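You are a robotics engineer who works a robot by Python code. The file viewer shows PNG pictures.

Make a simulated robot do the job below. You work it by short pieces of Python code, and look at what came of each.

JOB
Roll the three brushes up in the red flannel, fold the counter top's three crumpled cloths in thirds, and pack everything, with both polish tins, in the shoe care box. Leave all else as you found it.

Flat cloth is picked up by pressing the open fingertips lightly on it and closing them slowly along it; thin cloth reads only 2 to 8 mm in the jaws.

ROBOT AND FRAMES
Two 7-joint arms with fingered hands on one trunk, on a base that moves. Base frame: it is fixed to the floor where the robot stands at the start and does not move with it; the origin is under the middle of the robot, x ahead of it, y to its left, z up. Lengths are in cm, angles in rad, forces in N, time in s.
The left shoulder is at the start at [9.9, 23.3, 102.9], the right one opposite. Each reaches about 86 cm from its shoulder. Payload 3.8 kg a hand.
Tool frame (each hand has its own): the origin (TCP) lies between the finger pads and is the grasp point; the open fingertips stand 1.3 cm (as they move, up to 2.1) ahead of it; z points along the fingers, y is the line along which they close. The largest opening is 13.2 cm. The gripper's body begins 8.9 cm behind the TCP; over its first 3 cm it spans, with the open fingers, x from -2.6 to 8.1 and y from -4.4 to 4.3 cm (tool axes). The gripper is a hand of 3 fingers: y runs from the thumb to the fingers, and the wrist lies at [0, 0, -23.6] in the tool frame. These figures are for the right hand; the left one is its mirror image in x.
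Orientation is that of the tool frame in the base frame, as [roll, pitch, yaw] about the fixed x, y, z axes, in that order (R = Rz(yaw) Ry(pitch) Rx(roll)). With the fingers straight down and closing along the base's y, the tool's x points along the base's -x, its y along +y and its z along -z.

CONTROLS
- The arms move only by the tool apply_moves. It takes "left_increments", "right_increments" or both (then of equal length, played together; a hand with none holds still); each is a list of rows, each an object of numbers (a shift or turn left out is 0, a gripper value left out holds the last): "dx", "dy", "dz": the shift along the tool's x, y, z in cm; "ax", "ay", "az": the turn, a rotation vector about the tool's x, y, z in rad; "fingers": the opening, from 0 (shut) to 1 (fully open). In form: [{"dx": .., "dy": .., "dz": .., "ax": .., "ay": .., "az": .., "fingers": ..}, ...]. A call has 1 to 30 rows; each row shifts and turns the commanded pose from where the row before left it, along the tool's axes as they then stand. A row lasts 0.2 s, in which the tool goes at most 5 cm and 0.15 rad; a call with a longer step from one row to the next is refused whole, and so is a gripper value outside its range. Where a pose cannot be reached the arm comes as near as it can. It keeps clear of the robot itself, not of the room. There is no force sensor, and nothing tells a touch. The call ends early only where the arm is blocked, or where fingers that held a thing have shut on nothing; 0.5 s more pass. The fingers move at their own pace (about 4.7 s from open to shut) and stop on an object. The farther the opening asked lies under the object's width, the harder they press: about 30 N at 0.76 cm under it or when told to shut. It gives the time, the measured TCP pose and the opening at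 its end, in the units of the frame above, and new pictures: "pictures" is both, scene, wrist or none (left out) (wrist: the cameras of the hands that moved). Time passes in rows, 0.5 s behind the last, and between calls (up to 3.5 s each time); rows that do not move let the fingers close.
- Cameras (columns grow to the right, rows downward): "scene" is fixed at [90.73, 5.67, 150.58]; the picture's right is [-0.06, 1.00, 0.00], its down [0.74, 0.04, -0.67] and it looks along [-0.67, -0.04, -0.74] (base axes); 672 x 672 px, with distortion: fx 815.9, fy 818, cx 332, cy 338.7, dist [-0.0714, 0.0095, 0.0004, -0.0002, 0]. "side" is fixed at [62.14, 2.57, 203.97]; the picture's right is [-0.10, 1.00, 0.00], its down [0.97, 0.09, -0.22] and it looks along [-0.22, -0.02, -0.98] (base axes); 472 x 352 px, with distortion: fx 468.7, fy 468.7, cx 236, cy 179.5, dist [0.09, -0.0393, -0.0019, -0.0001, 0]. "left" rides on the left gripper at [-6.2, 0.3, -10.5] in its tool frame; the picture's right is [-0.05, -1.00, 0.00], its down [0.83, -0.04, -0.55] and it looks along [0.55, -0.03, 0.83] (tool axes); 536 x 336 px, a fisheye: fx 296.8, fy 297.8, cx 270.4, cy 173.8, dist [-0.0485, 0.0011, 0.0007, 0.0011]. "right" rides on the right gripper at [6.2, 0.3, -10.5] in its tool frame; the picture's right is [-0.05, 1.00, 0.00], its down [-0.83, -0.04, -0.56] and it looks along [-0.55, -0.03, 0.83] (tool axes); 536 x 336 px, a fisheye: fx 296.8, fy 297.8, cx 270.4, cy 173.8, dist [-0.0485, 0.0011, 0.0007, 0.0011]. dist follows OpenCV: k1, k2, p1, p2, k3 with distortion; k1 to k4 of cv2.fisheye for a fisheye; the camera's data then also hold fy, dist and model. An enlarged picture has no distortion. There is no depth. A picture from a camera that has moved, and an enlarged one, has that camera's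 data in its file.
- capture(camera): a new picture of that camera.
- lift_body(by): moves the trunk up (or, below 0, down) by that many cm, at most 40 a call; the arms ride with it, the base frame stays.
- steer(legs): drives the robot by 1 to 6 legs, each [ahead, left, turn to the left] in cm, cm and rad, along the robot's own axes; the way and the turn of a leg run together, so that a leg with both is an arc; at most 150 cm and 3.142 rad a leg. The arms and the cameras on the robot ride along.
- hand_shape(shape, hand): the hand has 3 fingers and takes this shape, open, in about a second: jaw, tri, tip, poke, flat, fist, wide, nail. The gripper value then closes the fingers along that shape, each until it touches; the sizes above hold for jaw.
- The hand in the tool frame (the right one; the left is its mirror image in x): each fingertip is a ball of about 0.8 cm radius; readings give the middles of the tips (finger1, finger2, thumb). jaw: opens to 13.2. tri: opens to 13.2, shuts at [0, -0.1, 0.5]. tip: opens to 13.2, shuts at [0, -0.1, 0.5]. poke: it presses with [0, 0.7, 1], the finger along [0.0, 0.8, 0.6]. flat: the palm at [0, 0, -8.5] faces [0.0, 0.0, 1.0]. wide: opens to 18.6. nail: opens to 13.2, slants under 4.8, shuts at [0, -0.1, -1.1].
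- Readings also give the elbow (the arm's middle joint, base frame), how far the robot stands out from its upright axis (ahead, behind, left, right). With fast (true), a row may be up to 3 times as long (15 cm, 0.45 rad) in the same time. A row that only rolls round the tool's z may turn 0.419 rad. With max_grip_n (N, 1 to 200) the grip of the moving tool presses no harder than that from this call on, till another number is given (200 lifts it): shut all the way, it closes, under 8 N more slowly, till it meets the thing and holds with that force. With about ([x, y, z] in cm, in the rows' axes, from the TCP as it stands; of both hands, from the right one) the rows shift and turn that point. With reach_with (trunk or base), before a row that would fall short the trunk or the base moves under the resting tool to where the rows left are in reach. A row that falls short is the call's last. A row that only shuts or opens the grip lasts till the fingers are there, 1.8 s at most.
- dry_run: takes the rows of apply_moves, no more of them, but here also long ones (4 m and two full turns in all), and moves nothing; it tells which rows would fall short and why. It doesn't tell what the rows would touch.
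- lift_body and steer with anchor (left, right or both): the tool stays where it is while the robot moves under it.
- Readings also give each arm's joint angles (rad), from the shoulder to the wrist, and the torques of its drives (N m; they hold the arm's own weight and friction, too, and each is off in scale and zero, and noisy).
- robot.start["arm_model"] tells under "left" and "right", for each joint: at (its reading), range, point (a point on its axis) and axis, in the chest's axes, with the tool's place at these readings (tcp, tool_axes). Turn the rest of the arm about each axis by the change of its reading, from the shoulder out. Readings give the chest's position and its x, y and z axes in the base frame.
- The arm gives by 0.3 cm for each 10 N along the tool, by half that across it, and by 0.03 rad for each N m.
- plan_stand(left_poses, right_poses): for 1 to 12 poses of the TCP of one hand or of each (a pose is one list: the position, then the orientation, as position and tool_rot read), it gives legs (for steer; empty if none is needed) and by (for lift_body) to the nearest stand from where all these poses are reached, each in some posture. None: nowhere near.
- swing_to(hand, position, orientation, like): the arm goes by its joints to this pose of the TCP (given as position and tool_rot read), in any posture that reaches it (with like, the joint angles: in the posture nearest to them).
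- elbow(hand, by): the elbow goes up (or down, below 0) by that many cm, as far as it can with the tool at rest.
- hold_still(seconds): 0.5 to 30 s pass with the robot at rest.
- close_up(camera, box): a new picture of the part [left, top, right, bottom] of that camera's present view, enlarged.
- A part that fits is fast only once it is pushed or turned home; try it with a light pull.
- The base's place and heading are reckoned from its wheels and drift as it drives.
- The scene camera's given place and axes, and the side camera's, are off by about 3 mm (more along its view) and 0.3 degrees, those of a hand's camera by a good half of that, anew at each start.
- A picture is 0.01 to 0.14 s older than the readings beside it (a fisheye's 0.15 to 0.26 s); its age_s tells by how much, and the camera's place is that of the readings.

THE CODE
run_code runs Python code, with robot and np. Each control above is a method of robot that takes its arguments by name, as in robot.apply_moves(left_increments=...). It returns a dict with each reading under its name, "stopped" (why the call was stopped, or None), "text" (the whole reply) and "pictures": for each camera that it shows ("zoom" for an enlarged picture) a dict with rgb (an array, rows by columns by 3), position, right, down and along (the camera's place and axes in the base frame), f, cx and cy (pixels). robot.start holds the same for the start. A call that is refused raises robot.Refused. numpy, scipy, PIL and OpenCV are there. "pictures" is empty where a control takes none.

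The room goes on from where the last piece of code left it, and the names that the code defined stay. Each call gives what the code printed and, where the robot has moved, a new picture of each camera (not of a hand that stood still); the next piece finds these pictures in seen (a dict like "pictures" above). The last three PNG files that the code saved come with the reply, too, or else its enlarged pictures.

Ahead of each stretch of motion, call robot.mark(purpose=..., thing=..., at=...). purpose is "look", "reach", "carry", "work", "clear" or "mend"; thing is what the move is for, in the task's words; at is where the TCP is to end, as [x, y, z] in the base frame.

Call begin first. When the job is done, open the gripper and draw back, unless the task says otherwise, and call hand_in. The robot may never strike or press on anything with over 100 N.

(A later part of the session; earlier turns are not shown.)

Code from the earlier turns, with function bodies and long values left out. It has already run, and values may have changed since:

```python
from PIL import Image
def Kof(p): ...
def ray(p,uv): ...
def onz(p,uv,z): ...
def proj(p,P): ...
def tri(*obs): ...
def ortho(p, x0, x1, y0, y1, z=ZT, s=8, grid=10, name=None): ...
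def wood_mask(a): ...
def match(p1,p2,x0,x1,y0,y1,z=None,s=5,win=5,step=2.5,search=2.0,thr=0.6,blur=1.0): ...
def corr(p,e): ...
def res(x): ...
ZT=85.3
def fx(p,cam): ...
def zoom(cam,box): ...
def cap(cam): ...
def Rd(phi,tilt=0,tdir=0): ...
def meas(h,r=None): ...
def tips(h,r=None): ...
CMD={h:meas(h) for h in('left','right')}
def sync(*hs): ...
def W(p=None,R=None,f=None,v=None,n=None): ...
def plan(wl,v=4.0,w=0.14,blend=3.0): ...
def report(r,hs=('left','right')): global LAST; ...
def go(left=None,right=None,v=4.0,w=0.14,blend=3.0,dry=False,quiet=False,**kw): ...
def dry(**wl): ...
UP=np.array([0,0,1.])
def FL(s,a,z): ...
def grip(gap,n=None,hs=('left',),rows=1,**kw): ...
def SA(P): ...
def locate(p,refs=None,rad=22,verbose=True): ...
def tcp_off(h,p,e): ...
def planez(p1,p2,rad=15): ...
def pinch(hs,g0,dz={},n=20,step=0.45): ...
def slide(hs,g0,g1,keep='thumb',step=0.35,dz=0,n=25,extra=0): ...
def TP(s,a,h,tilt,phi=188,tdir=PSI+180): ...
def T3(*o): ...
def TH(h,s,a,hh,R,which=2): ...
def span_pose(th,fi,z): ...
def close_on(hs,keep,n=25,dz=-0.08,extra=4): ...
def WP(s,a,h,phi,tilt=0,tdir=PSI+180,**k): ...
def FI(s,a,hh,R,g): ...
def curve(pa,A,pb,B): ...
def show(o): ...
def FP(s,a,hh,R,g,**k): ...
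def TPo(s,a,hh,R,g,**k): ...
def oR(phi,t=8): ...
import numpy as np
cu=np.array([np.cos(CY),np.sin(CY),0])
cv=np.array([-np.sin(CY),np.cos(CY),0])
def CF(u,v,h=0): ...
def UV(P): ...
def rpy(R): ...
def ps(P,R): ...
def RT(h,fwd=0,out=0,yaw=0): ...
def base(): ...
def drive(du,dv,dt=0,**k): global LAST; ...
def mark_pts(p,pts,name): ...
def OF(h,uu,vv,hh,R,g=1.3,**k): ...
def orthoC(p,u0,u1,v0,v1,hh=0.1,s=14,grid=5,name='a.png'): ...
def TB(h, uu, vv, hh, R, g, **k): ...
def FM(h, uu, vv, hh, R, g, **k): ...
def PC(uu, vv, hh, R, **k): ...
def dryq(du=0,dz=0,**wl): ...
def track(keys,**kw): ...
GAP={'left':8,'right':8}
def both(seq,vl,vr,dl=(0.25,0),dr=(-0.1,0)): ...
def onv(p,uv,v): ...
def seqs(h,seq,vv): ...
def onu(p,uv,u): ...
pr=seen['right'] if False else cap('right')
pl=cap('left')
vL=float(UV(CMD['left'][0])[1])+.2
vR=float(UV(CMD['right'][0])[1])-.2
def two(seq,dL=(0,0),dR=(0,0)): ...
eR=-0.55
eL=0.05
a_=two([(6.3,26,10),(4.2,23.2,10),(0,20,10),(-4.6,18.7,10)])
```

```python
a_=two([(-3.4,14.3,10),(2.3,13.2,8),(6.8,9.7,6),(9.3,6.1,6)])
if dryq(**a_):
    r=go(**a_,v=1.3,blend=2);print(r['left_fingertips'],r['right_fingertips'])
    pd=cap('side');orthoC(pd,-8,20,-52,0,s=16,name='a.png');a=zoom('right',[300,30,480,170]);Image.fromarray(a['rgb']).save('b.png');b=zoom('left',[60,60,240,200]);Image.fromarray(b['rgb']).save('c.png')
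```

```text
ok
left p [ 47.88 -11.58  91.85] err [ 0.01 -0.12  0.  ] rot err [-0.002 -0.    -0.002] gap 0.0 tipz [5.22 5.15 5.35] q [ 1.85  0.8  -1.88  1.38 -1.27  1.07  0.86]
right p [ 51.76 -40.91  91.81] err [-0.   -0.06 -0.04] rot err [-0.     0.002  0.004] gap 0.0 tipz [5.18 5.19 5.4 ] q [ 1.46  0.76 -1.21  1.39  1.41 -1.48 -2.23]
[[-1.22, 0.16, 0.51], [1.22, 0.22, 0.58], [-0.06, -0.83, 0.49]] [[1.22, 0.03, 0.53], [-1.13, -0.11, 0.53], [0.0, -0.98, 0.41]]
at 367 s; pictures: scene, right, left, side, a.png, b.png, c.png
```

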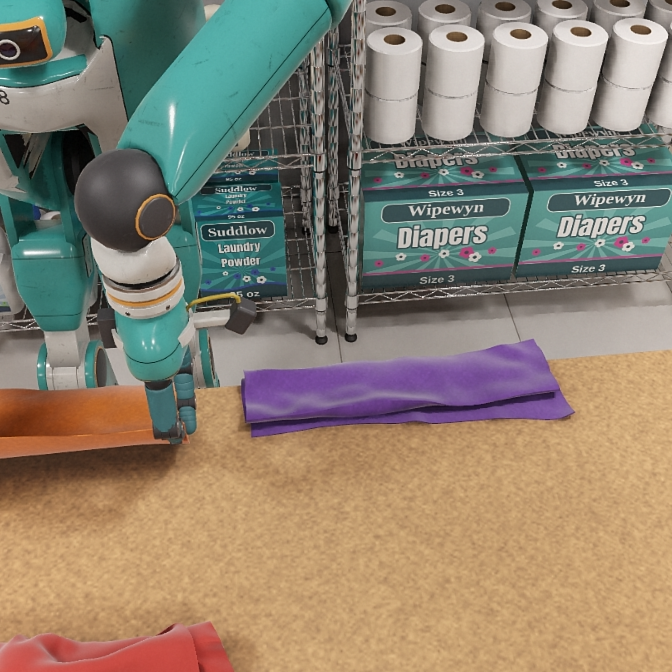

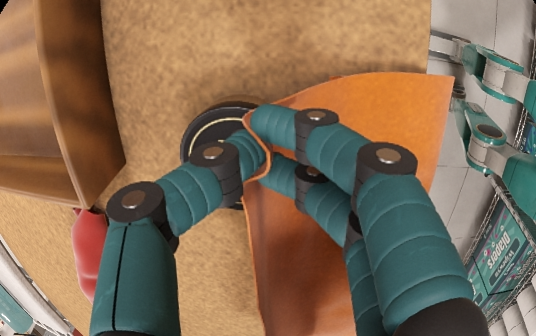

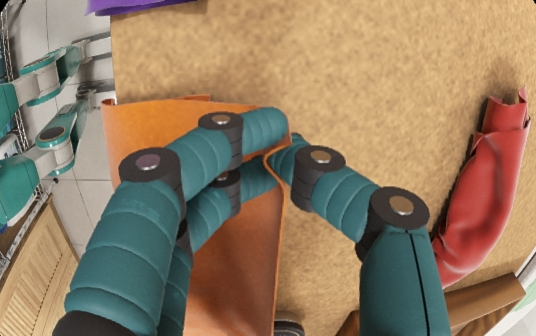

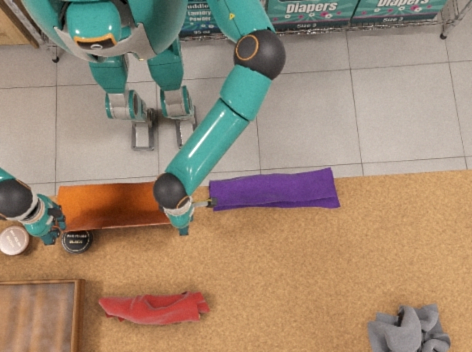

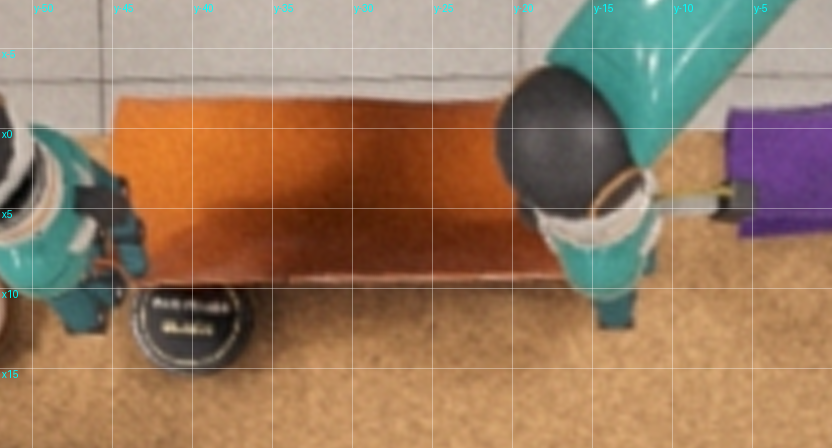

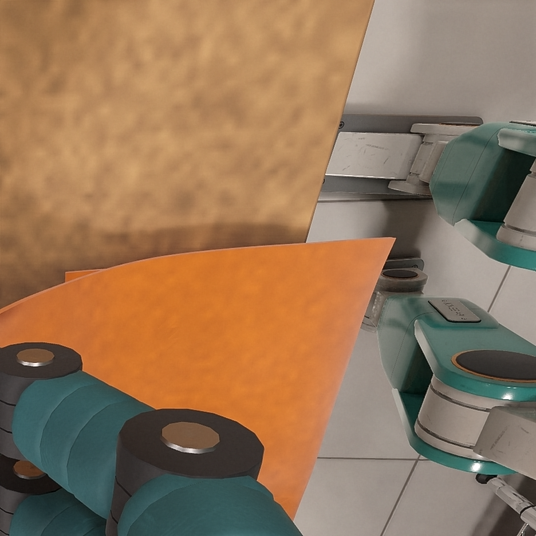

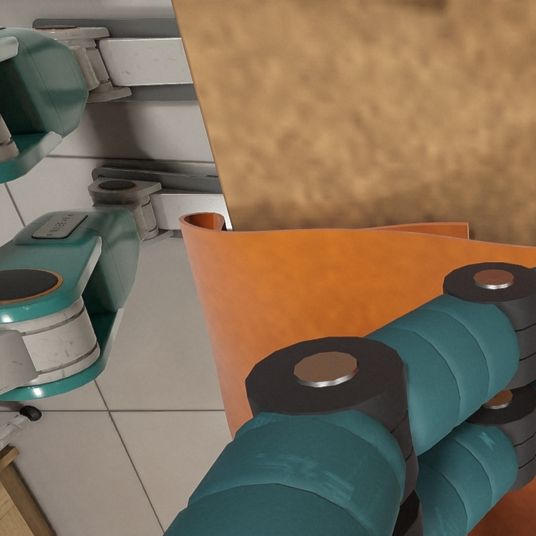

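```python
print([onv(b,uv,-11.9).tolist() for uv in((181,219),(215,232),(300,229))],UV(onz(b,(468,223),ZT+.1)))
go(left=[PC(eL+10.2,vL,6.0,RT('left',6))],v=.6,quiet=True)
a_=two([(8.6,5.6,8),(6,6.6,18),(2.6,5.2,34),(0.0,2.5,45)])
if dryq(**a_):
    r=go(**a_,v=1.2,w=.1,blend=1.5);print(r['left_fingertips'],r['right_fingertips'])
    pd=cap('side');orthoC(pd,-8,20,-52,0,s=16,name='a.png');zs=zoom('scene',[0,290,220,490]);Image.fromarray(zs['rgb']).save('b.png')
```

```text
[[0.37, -11.9, 2.48], [1.38, -11.9, 3.28], [3.03, -11.9, 3.01]] [  6.4  -12.68   0.1 ]
ok
left p [ 38.43 -12.97  88.16] err [ 0.02 -0.06  0.04] rot err [-0.     0.002 -0.004] gap 0.0 tipz [1.59 1.49 2.25] q [ 1.78  0.9  -2.1   2.26 -2.74  1.21  2.22]
right p [ 42.33 -42.39  88.09] err [ 0.03 -0.09 -0.03] rot err [ 0.    -0.001  0.003] gap 0.0 tipz [1.59 1.63 2.39] q [ 1.19  0.96 -1.42  2.26  0.35 -1.46 -1.43]
[[-1.22, 0.16, 0.51], [1.22, 0.22, 0.58], [0.07, -0.69, 0.42]] [[1.22, 0.03, 0.53], [-1.25, 0.04, 0.47], [0.0, -0.98, 0.41]]
at 371 s; pictures: scene, right, left, side, a.png, b.png
```

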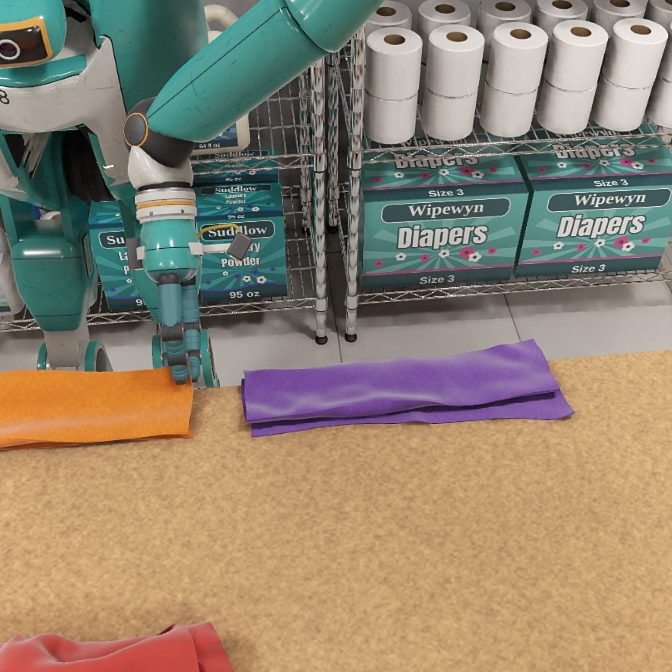

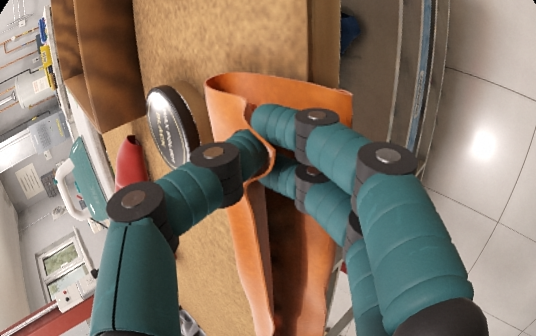

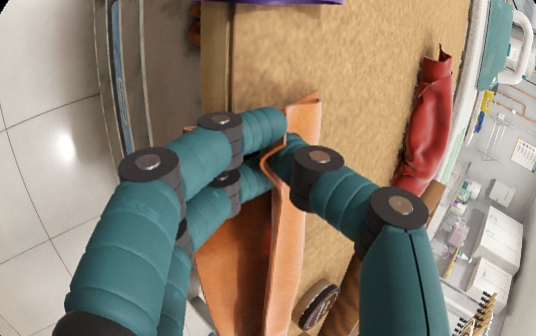

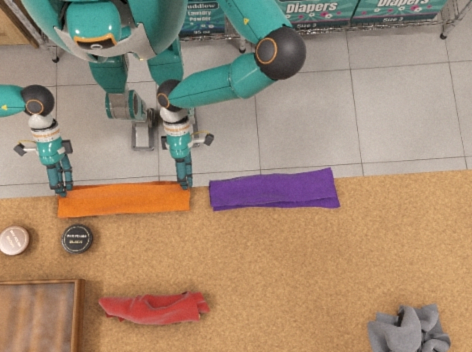

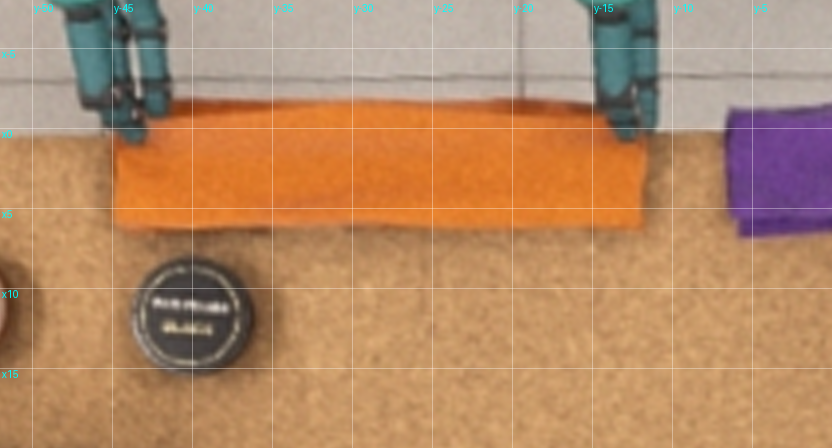

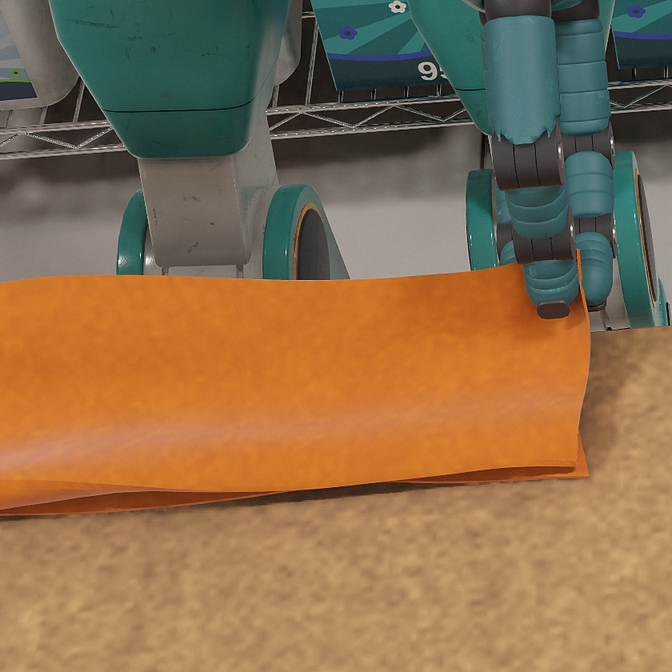

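```python
robot.mark(purpose='clear',thing='orange cloth',at=CF(0,-10,3).tolist())
p,R=CMD['left'];q,Q=CMD['right']
L=[W(p-0.5*R[:,1]-.6*UP-.3*cu,R,f=1.8,n=4),W(p-0.5*R[:,1]-.7*UP-.5*cu+3.1*cv,R,v=.9)]
go(left=L,blend=0)
zs=zoom('scene',[0,290,220,490]);pd=cap('side');orthoC(pd,-8,20,-52,0,s=16,name='a.png');Image.fromarray(zs['rgb']).save('b.png')
```

```text
left p [37.69 -9.87 87.74] err [-0.1  -0.   -0.03] rot err [ 0.001  0.004 -0.004] gap 1.86 tipz [0.05 0.11 2.62] q [ 1.76  1.   -2.14  2.28 -2.81  1.16  2.2 ]
at 374 s; pictures: scene, left, side, a.png, b.png
```

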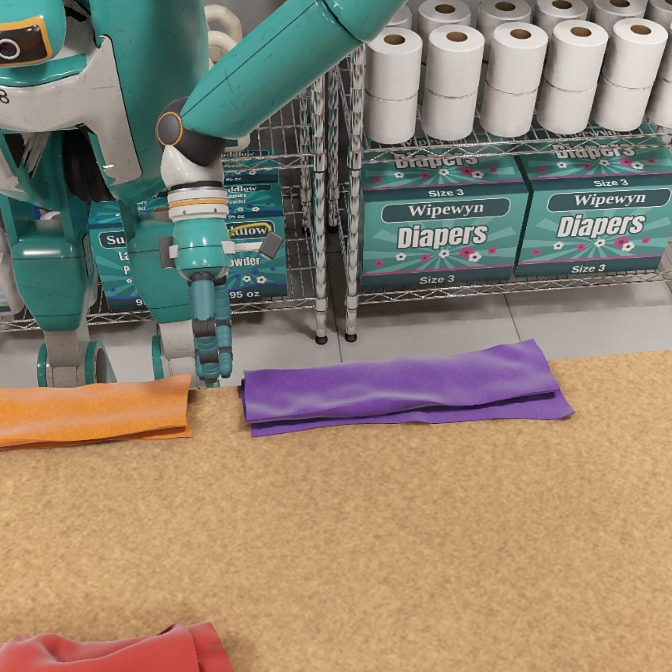

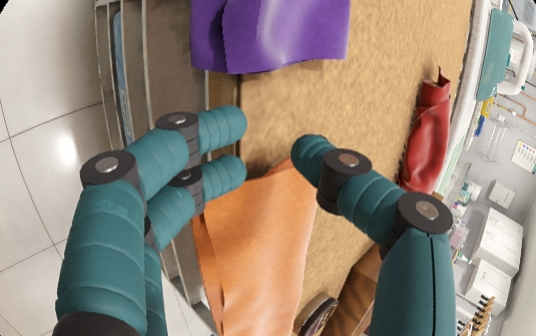

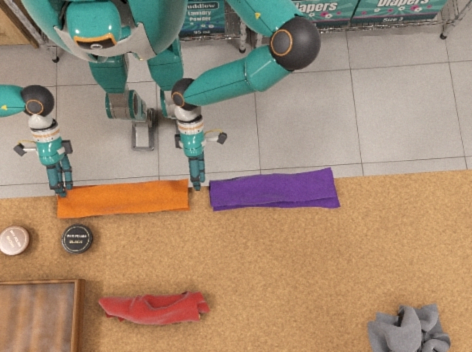

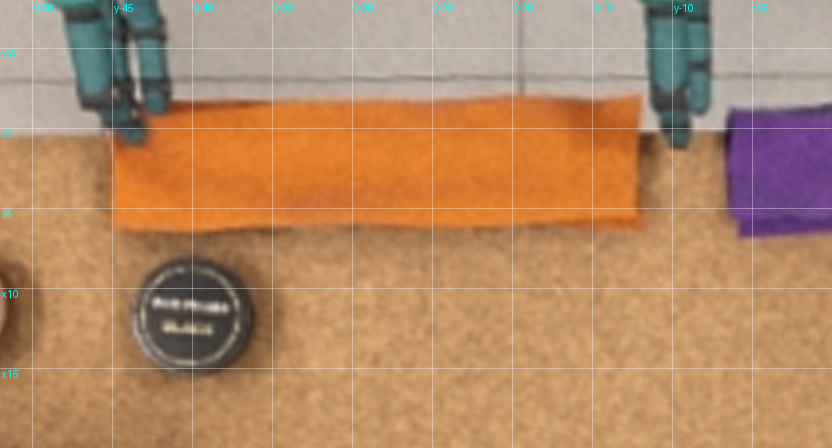

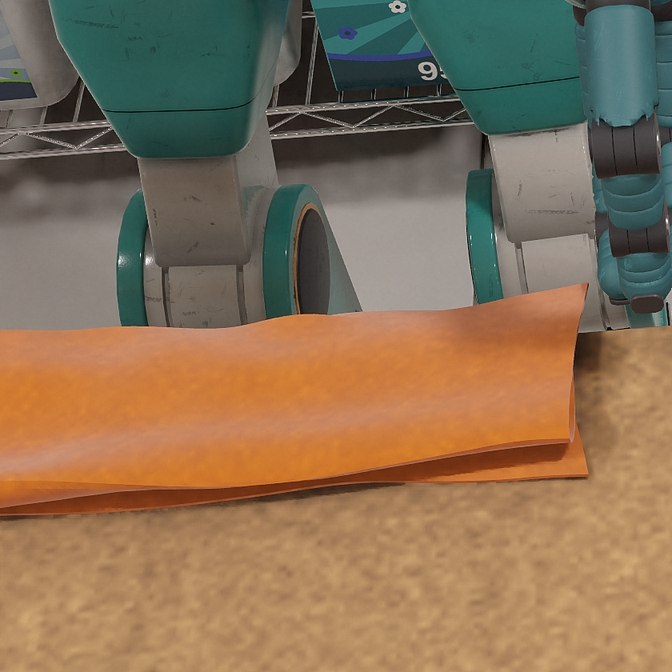

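```python
Rr=[W(q-0.5*Q[:,1]-.6*UP-.4*cu,Q,f=1.8,n=4),W(q-0.5*Q[:,1]-.7*UP-.6*cu-4*cv,Q,v=.9)]
go(right=Rr,blend=0)
RL,RR=RT('left',20,14),RT('right',20,14)
L=[W(CMD['left'][0]+4*UP,RT('left',40)),OF('left',11,-21,14,RL,f=1.3)];Rr=[W(CMD['right'][0]+4*UP,RT('right',40)),OF('right',11,-36,14,RR,f=1.3)]
if dryq(left=L,right=Rr):
    robot.mark(purpose='reach',thing='grey cloth',at=CF(29,46,14).tolist())
    go(left=L,right=Rr,max_grip_n=25)
pd=cap('side');orthoC(pd,-8,20,-52,30,s=11,name='a.png');zg=zoom('side',[355,290,455,352]);Image.fromarray(zg['rgb']).resize((944,704),Image.BICUBIC).save('b.png')
```

```text
right p [ 42.69 -46.38  87.77] err [ 0.03 -0.09 -0.  ] rot err [-0.002 -0.001  0.004] gap 1.71 tipz [0.13 0.05 2.73] q [ 1.15  1.09 -1.43  2.3   0.33 -1.36 -1.45]
ok
left p [ 52.14 -19.83 100.53] err [ 0.02 -0.01 -0.01] rot err [0.003 0.003 0.001] gap 1.24 tipz [13.26 13.82 14.59] q [ 2.01  0.81 -1.89  1.48 -1.28  0.81  1.05]
right p [ 54.16 -32.9  100.52] err [ 0.05 -0.08 -0.02] rot err [-0.003 -0.002  0.003] gap 1.33 tipz [13.23 13.78 14.58] q [ 1.56  0.78 -1.17  1.48  1.39 -1.26 -2.07]
at 379 s; pictures: scene, right, left, side, a.png, b.png
```

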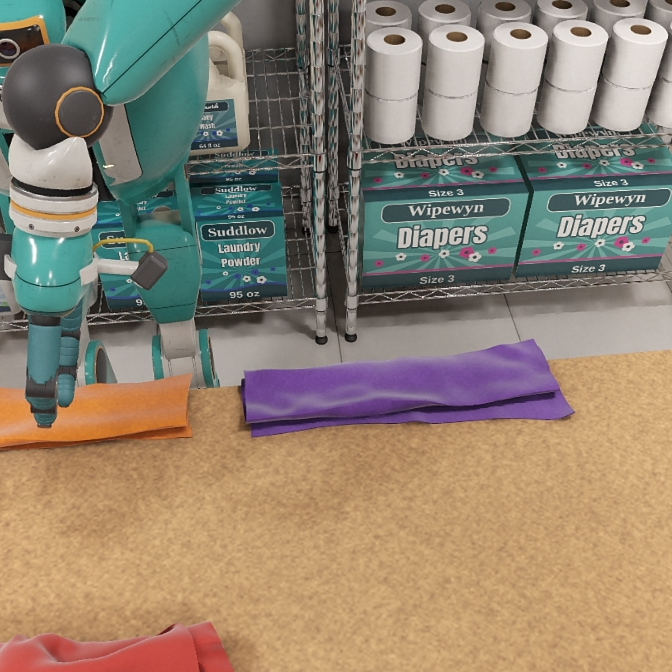

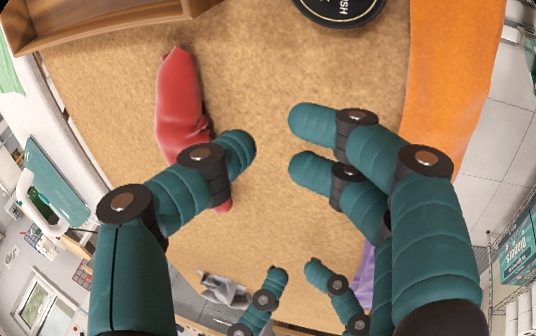

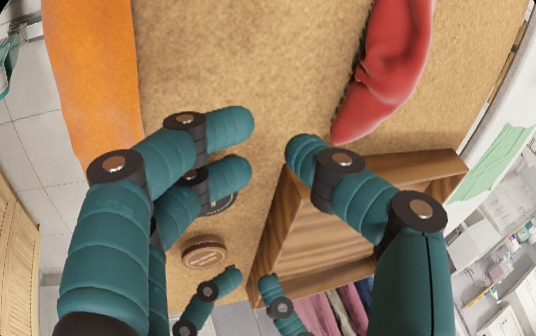

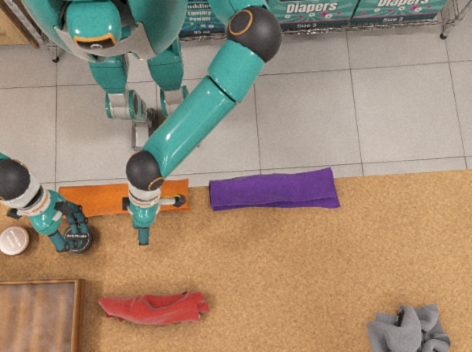

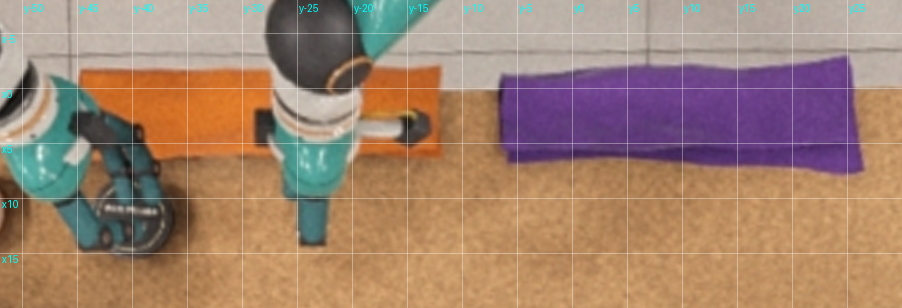

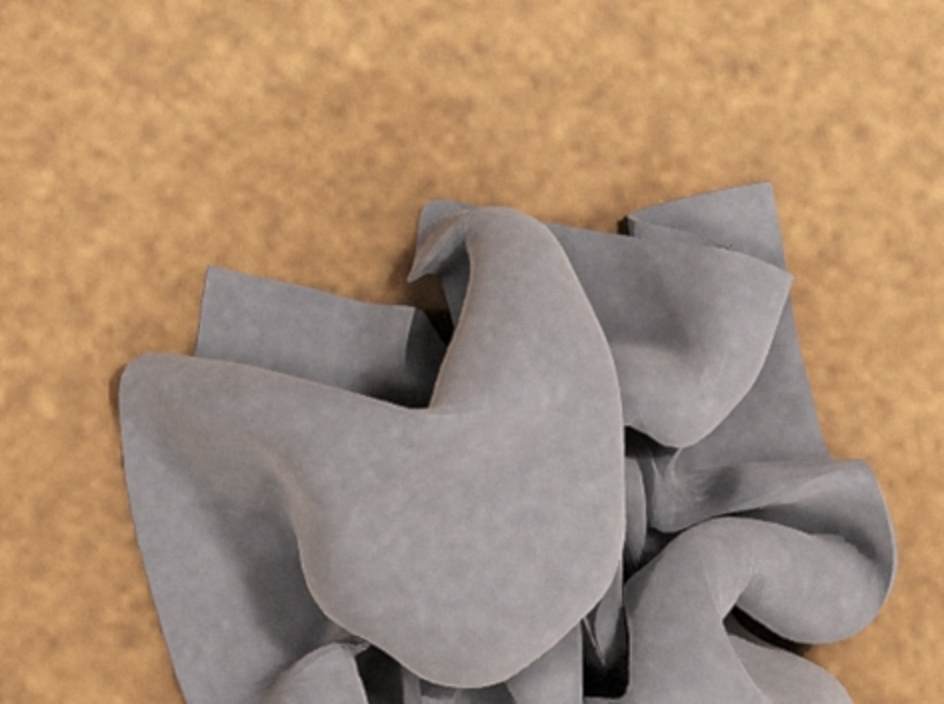

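```python
print(UV(onz(zg,(105,133.5),ZT+.1)),UV(onz(zg,(385.5,91),ZT+.1)))
r=drive(17.5,67)
pr=cap('right');pl=cap('left')
```

```text
[33.6  32.49  0.1 ] [32.37 46.91  0.1 ]
base [-2.956e+01  3.764e+01 -9.000e-03] None [64.0, 28.0, 41.0, 42.0]
at 385 s; pictures: scene, right, left, side
```

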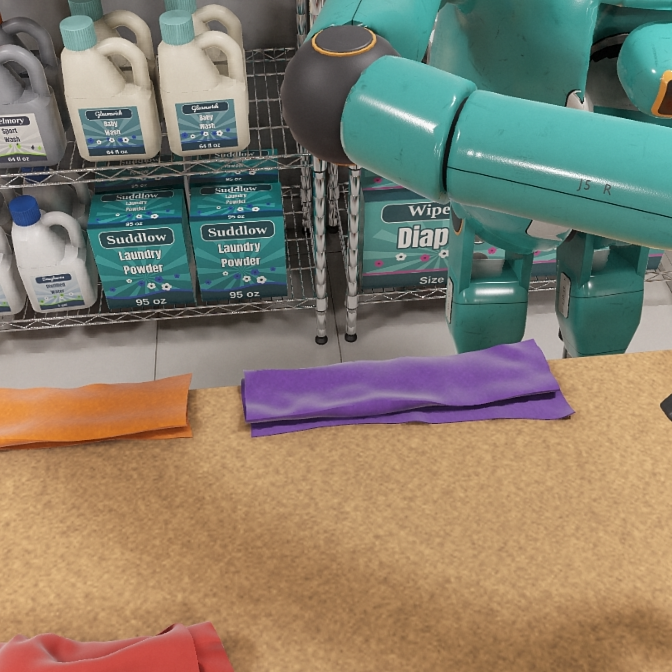

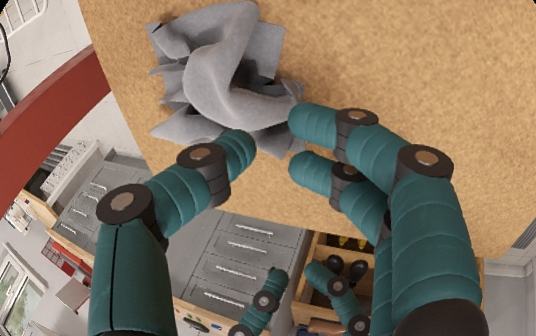

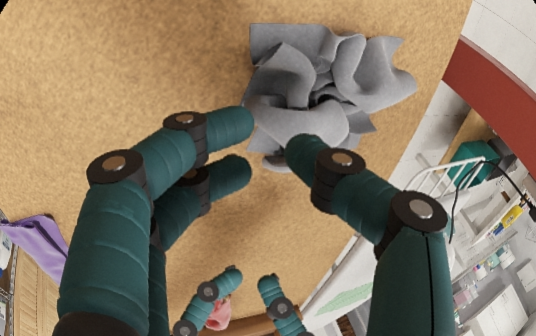

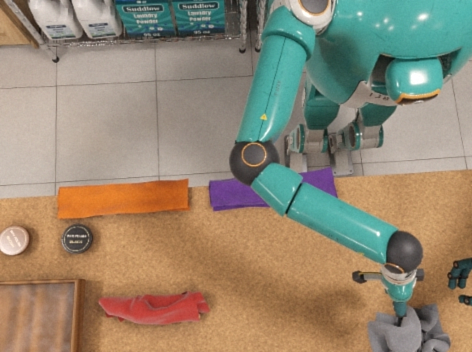

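```python
a=zoom('right',[200,0,320,110]);b=zoom('left',[230,0,350,110])
print('R tip',UV(onz(pr,(284,27),ZT+.1)),UV(onz(pr,(277,60),ZT+.1)),UV(onz(pr,(260,22),ZT+.1)),'L tip',UV(onz(pl,(250,23),ZT+.1)),UV(onz(pl,(251,60),ZT+.1)),UV(onz(pl,(300,24),ZT+.1)))
```

```text
R tip [33.46 30.6   0.1 ] [34.5  33.89  0.1 ] [35.56 30.08  0.1 ] L tip [32.91 44.65  0.1 ] [33.39 41.04  0.1 ] [37.48 44.7   0.1 ]
at 385 s; pictures: 736_zoom.png, 737_zoom.png
```

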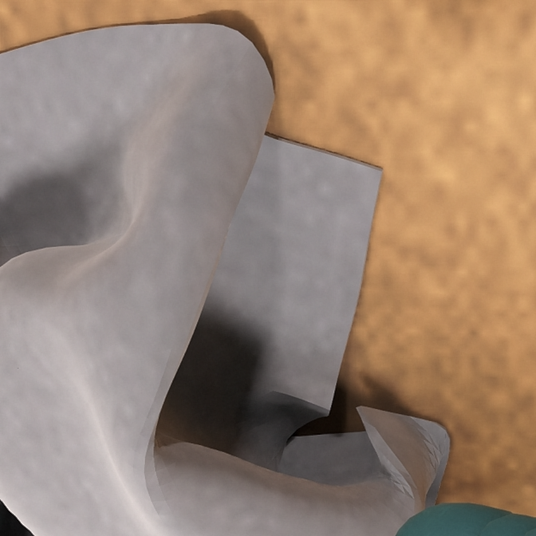

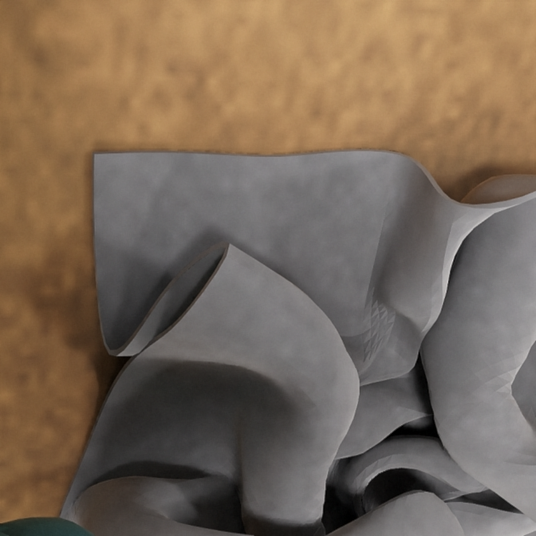

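```python
RL,RR=RT('left',24,20),RT('right',24,20)
L=[OF('left',32,45.2,4,RL),OF('left',32.8,44.6,1.7,RL),OF('left',34.1,43.6,1.35,RL,v=.8),OF('left',34.1,43.6,.75,RL,v=.5)]
Rr=[OF('right',32.5,30.3,4,RR),OF('right',33.2,30.7,1.7,RR),OF('right',34.75,31.5,1.3,RR),OF('right',34.75,31.5,.6,RR)]
if dryq(left=L+[OF('left',26,44.5,.75,RL)],right=Rr+[OF('right',26,31,.6,RR)]):
    robot.mark(purpose='reach',thing='grey cloth',at=L[-1]['p'].tolist())
    r=go(left=L,right=Rr,v=3,blend=.8);print(UV(tips('left'))[0],UV(tips('right'))[0])
    a=zoom('right',[200,30,400,230]);b=zoom('left',[150,30,350,230])
```

```text
ok
left p [64.97 47.67 87.72] err [-0.1  -0.01  0.26] rot err [ 0.002 -0.001  0.002] gap 1.27 tipz [0.29 1.1  1.89] q [ 1.71  0.63 -1.88  1.19 -1.38  0.55  0.98]
right p [67.26 37.4  87.5 ] err [-0.06  0.07  0.19] rot err [0.005 0.002 0.   ] gap 1.36 tipz [0.09 0.86 1.66] q [ 1.36  0.58 -1.18  1.12  1.28 -0.93 -2.25]
[34.23 43.59  1.09] [34.79 31.55  0.89]
at 388 s; pictures: scene, right, left, side, 740_zoom.png, 741_zoom.png
```

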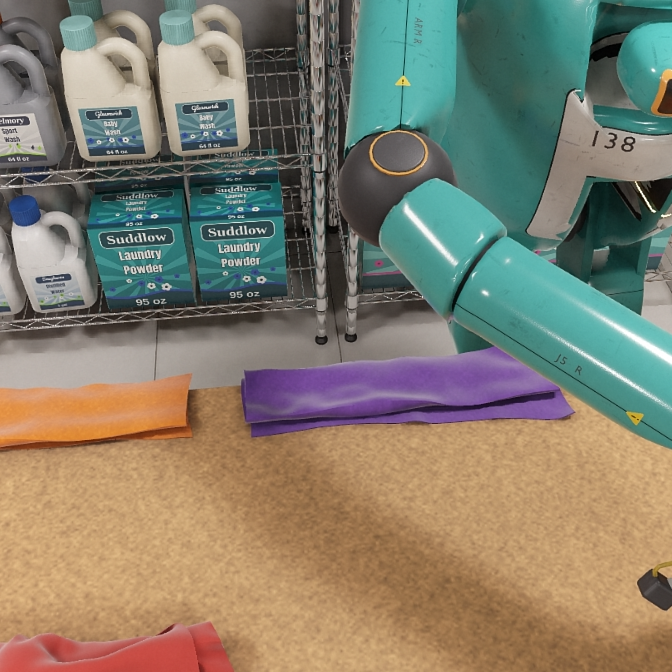

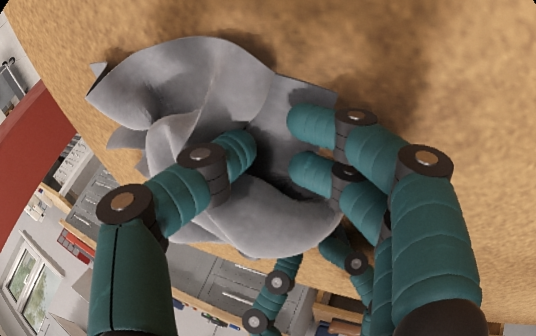

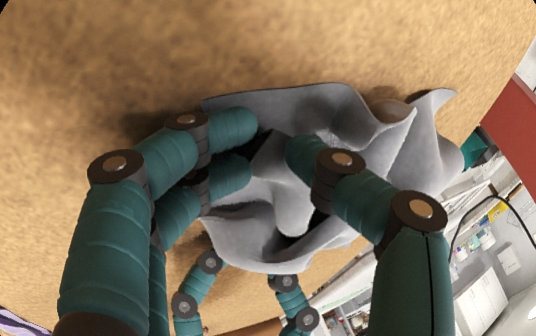

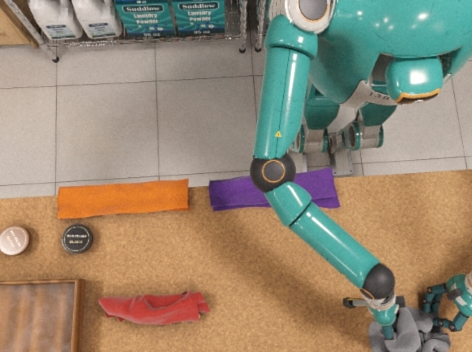

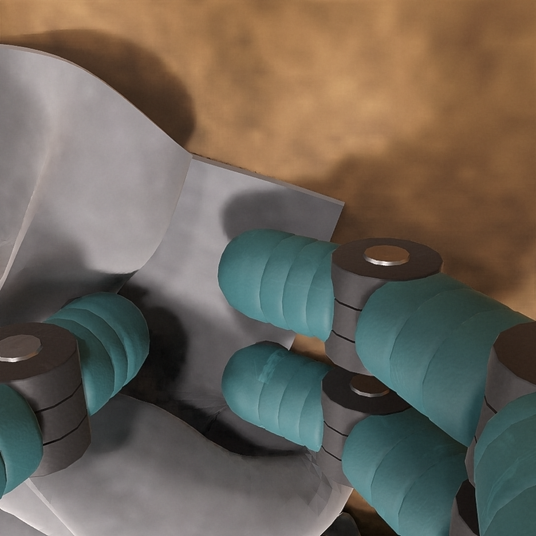

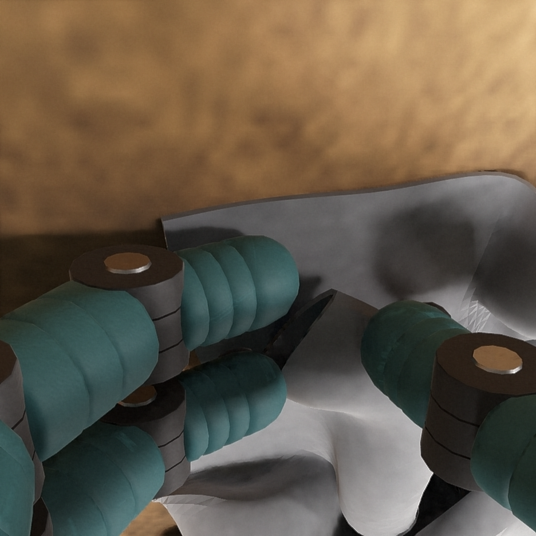

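```python
robot.mark(purpose='work',thing='grey cloth',at=CF(9,50,1.5).tolist())
r=go(left=[OF('left',25.5,46.3,.68,RL)],right=[OF('right',25.5,29.8,.52,RR)],v=1.5)
r=drive(-17,4,0.009);print(UV(tips('left'))[0],UV(tips('right'))[0])
a=zoom('right',[200,30,400,230]);b=zoom('left',[150,30,350,230]);zg=zoom('side',[335,160,472,330])
```

```text
left p [56.37 49.   87.65] err [ 0.21 -0.05  0.26] rot err [ 0.001 -0.006 -0.002] gap 1.18 tipz [0.26 1.02 1.83] q [ 1.85  0.8  -2.08  1.66 -1.84  0.41  1.58]
right p [58.57 34.32 87.47] err [0.14 0.07 0.24] rot err [ 0.003 -0.005 -0.   ] gap 1.3 tipz [0.13 0.81 1.64] q [ 1.28  0.81 -1.24  1.64  1.09 -0.96 -1.88]
base [-4.618e+01  4.090e+01  4.000e-03] None [60.0, 28.0, 42.0, 45.0]
[ 8.48 50.58  0.99] [ 8.55 34.19  0.82]
at 392 s; pictures: scene, right, left, side, 745_zoom.png, 746_zoom.png, 747_zoom.png
```

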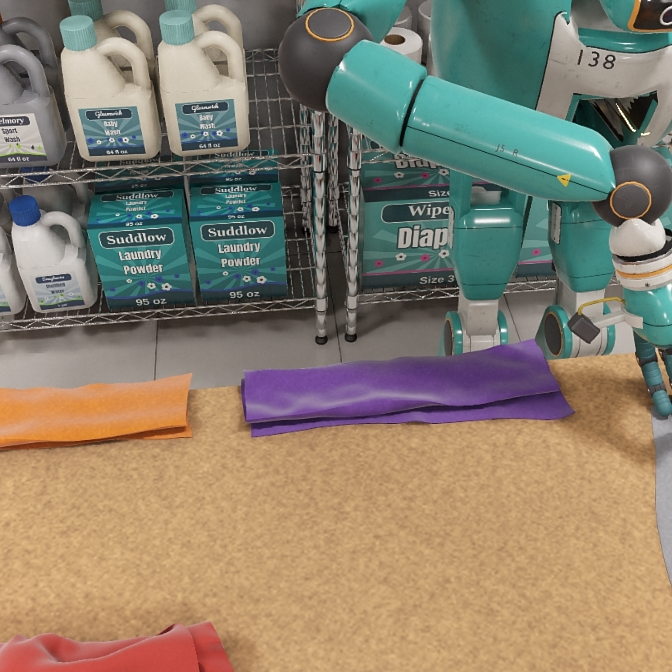

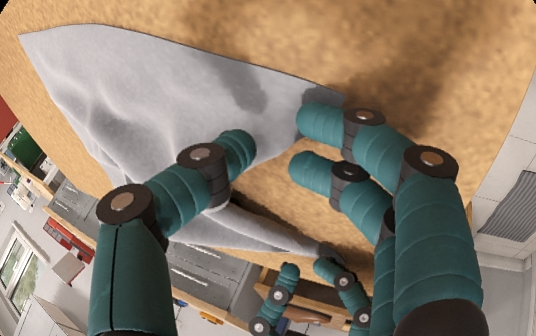

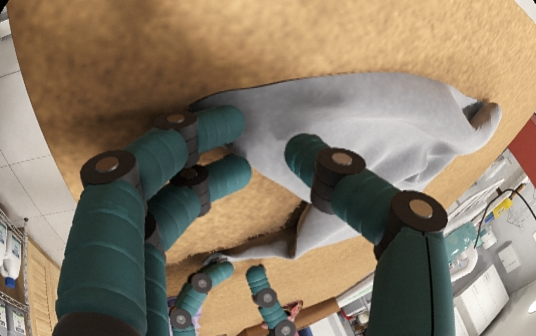

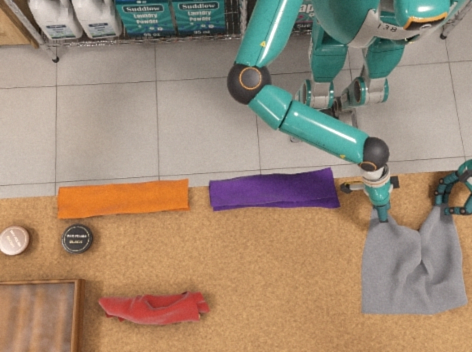

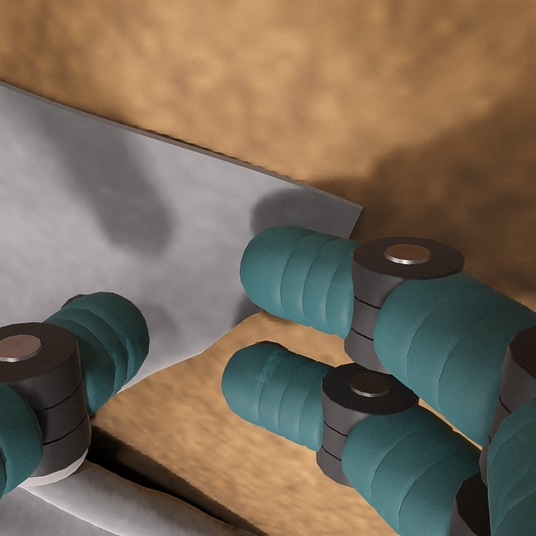

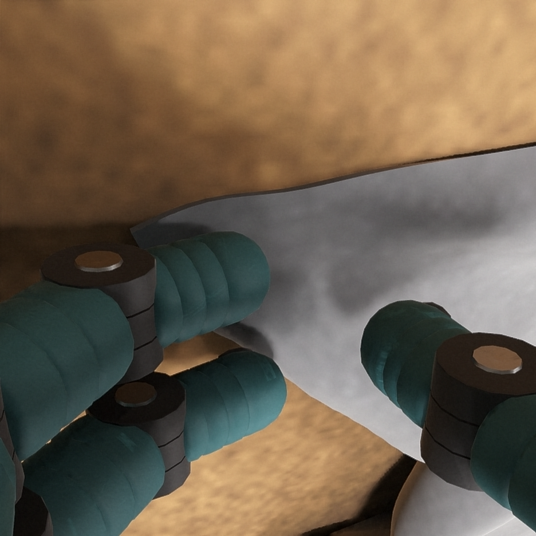

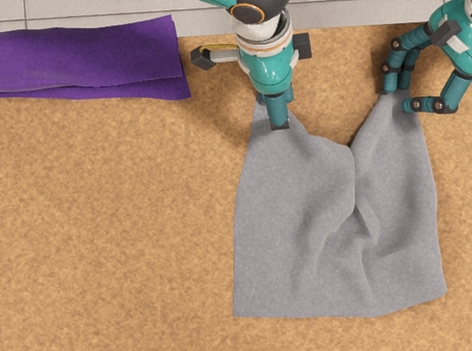

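```python
pr=seen['right'] if False else cap('right');pl=cap('left')
print('edge R',UV(onz(pr,(533,72),ZT)),UV(onz(pr,(512,160),ZT)),'edge L',UV(onz(pl,(9,30),ZT)),UV(onz(pl,(22,130),ZT)))
print('tips',UV(onz(a,(362,206),ZT+.1)),UV(onz(b,(131,230),ZT+.1)),'world R tip',UV(onz(zg,(258,97),ZT+.1)))
e1=zoom('right',[440,20,536,200]);e2=zoom('left',[0,20,96,200])
```

```text
edge R [ 0.09 30.25  0.  ] [-0.82 34.8   0.  ] edge L [ 0.47 55.77  0.  ] [-0.45 51.39  0.  ]
tips [ 7.29 33.12  0.1 ] [ 7.01 50.94  0.1 ] world R tip [ 8.18 34.87  0.1 ]
at 392 s; pictures: 751_zoom.png, 752_zoom.png
```

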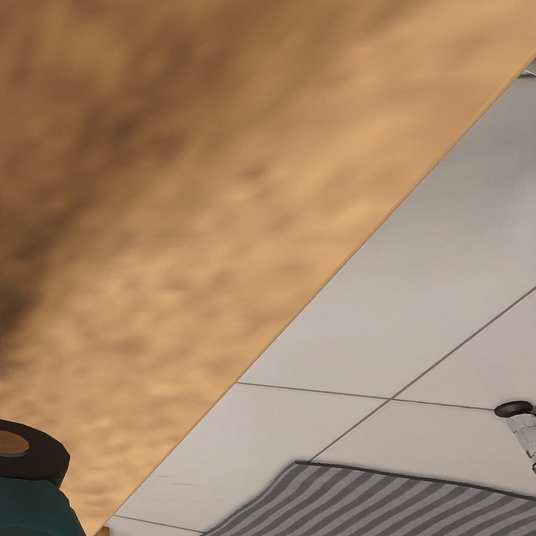

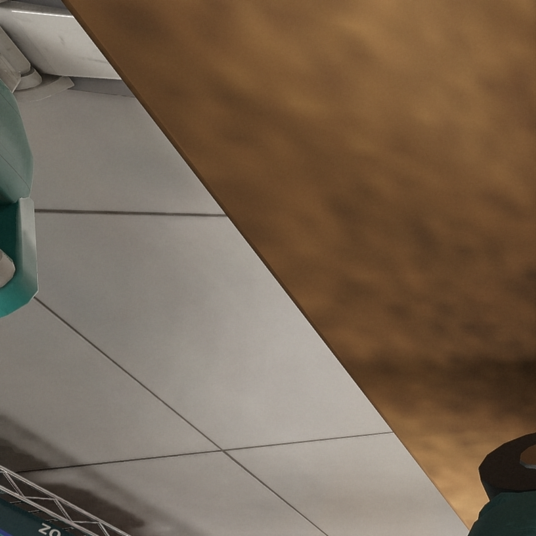

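```python
ER=[UV(onz(e1,uv,ZT-.15)) for uv in((535,54),(237,381),(104,525))];EL=[UV(onz(e2,uv,ZT-.15)) for uv in((62,0),(228,215),(468,530))];print(ER,EL)
eR=float(np.mean([e[0] for e in ER]));eL=float(np.mean([e[0] for e in EL]))
RL2,RR2=RT('left',24,10),RT('right',24,10)
L=[OF('left',eL+.25,53.3,.66,RL2)];Rr=[OF('right',eR+.25,29.8,.5,RR2)]
if dryq(left=L,right=Rr):
    r=go(left=L,right=Rr,v=1.2);print(UV(tips('left'))[0],UV(tips('right'))[0])
    T4L,T4R=RT('left',46),RT('right',46)
    L=[OF('left',eL,53.3,3,RL2,f=6),TB('left',eL+3.6,52.3,8,T4L,6,n=6)];Rr=[OF('right',eR,29.8,3,RR2,f=6),TB('right',eR+3.6,30.3,8,T4R,6)]
    if dryq(left=L,right=Rr):
        robot.mark(purpose='reach',thing='grey cloth',at=CF(1.5,52,-2).tolist())
        go(left=L,right=Rr,v=2);GAP.update(left=6,right=6)
        a=zoom('right',[240,30,400,190]);b=zoom('left',[140,30,300,190]);zg=zoom('side',[335,150,472,300])
```

```text
[array([-1.000e-02,  2.881e+01, -1.500e-01]), array([-2.000e-02,  3.354e+01, -1.500e-01]), array([ 0.  , 38.69, -0.15])] [array([ 0.46, 56.26, -0.15]), array([ 0.44, 54.02, -0.15]), array([ 0.27, 45.32, -0.15])]
ok
left p [30.84 51.98 87.36] err [0.27 0.01 0.14] rot err [-0.005 -0.004  0.002] gap 1.27 tipz [0.1  0.49 1.55] q [ 1.88  0.88 -2.08  1.99 -2.15  0.69  1.88]
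right p [33.68 30.81 87.22] err [0.25 0.16 0.16] rot err [ 0.004 -0.001 -0.003] gap 1.3 tipz [0.15 0.31 1.4 ] q [ 1.26  0.94 -1.3   2.01  0.93 -1.18 -1.65]
[ 1.01 53.27  0.9 ] [ 0.77 29.93  0.95]
ok
left p [29.87 51.81 90.72] err [ 0.11 -0.04 -0.08] rot err [-0.001 -0.004 -0.003] gap 5.98 tipz [1.55 1.56 7.22] q [ 1.87  0.77 -2.06  2.22 -2.61  1.25  2.26]
right p [32.8  30.06 90.7 ] err [ 0.1   0.02 -0.1 ] rot err [-0.002  0.003  0.002] gap 6.01 tipz [1.49 1.52 7.11] q [ 1.28  0.88 -1.42  2.25  0.43 -1.53 -1.41]
at 397 s; pictures: scene, right, left, side, 757_zoom.png, 758_zoom.png, 759_zoom.png
```

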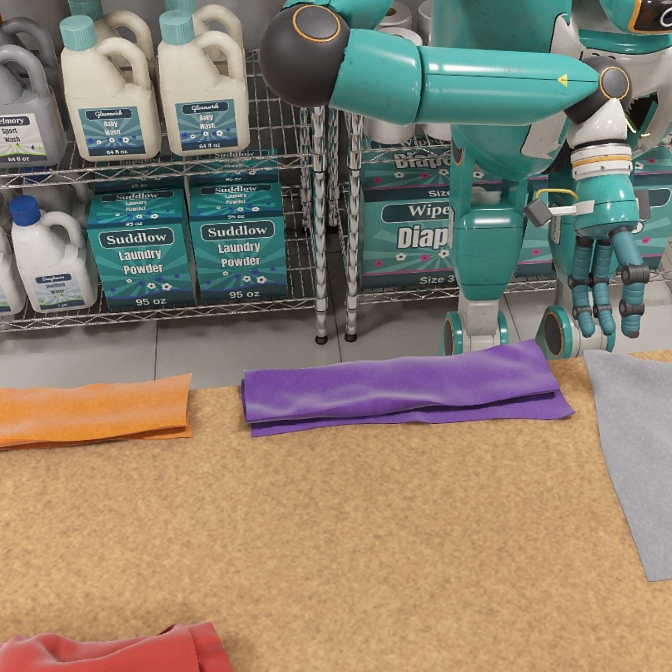

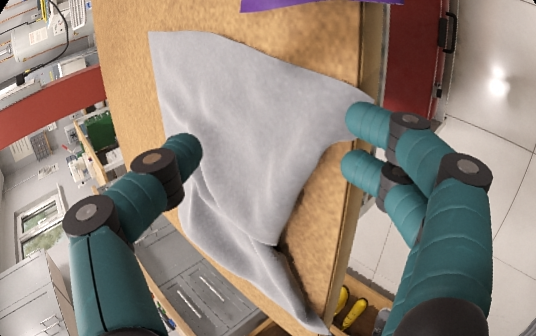

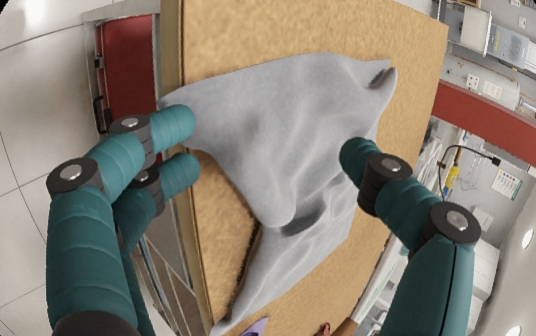

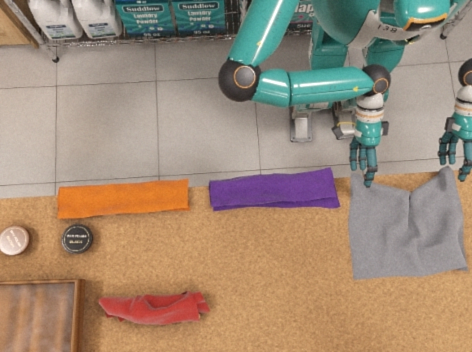

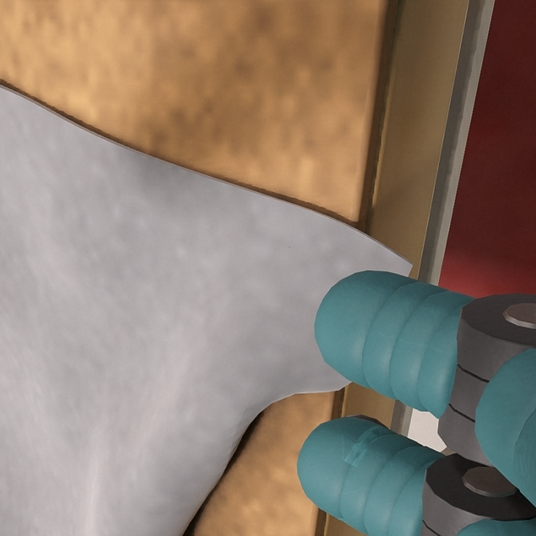

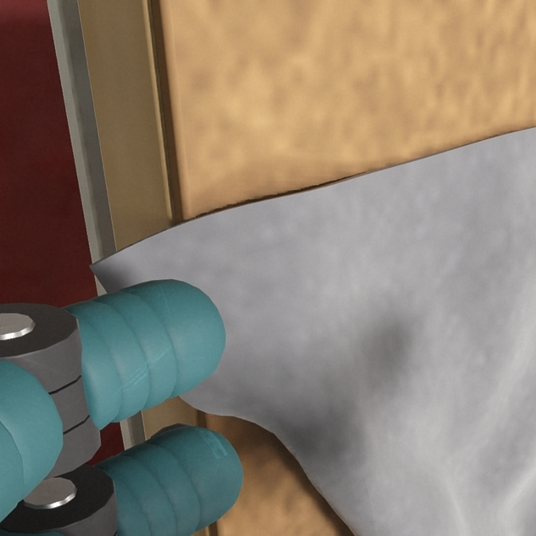

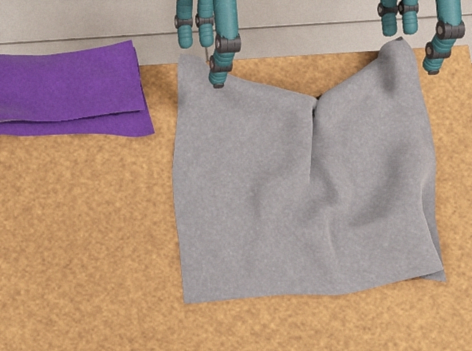

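```python
print('R',[UV(onz(a,uv,ZT+hh)).tolist() for uv,hh in(((412,266),0),((360,225),.1),((200,175),.1),((340,390),.1),((372,120),0))])
print('L',[UV(onz(b,uv,ZT+hh)).tolist() for uv,hh in(((91,266),0),((182,222),.1),((330,185),.1),((200,410),.1),((170,120),0))])
```

```text
R [[-1.12, 28.8, 0.0], [-0.17, 28.29, 0.1], [3.19, 27.97, 0.1], [-0.2, 31.27, 0.1], [-0.1, 26.73, 0.0]]
L [[-1.19, 53.77, 0.0], [0.39, 54.19, 0.1], [3.47, 54.33, 0.1], [0.29, 50.78, 0.1], [0.45, 55.71, 0.0]]
at 397 s; pictures: none, as the robot has not moved
```

```python
eL,eR=.42,-.08;vL,vR=52.65,29.65
r=track({'left':[((eL+2.4,vL,2.0),6,T4L,3),((eL+2.4,vL,.55),6,T4L,2),((eL+1.6,vL,.55),2.2,T4L,8)],
         'right':[((eR+2.7,vR,2.0),6,T4R,3),((eR+2.7,vR,.45),6,T4R,2),((eR+1.4,vR,.45),2.0,T4R,8)]},max_grip_n=25)
a=zoom('right',[160,70,360,270]);b=zoom('left',[180,70,380,270])
```

```text
left p [29.22 52.01 84.67] err [ 0.15 -0.08 -0.05] rot err [ 0.    -0.008 -0.002] gap 2.82 tipz [-2.88 -2.85  0.21] q [ 1.74  0.69 -2.12  2.14 -2.76  1.27  2.33]
right p [32.19 29.31 84.8 ] err [0.26 0.05 0.11] rot err [-0.002 -0.002 -0.   ] gap 2.33 tipz [-2.4  -2.42  0.09] q [ 1.18  0.84 -1.5   2.18  0.26 -1.48 -1.37]
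left [[-0.33, 53.74, -2.08], [-0.21, 51.38, -2.05], [2.43, 52.51, 1.01]] [[-1.2, 1.61, 0.41], [1.16, 1.51, 0.48], [0.03, -2.53, 0.28]]
right [[-0.62, 28.4, -1.6], [-0.73, 30.87, -1.62], [1.69, 29.69, 0.89]] [[1.25, 1.21, 0.33], [-1.22, 1.3, 0.26], [-0.03, -2.19, 0.27]]
at 400 s; pictures: scene, right, left, side, 762_zoom.png, 763_zoom.png
```

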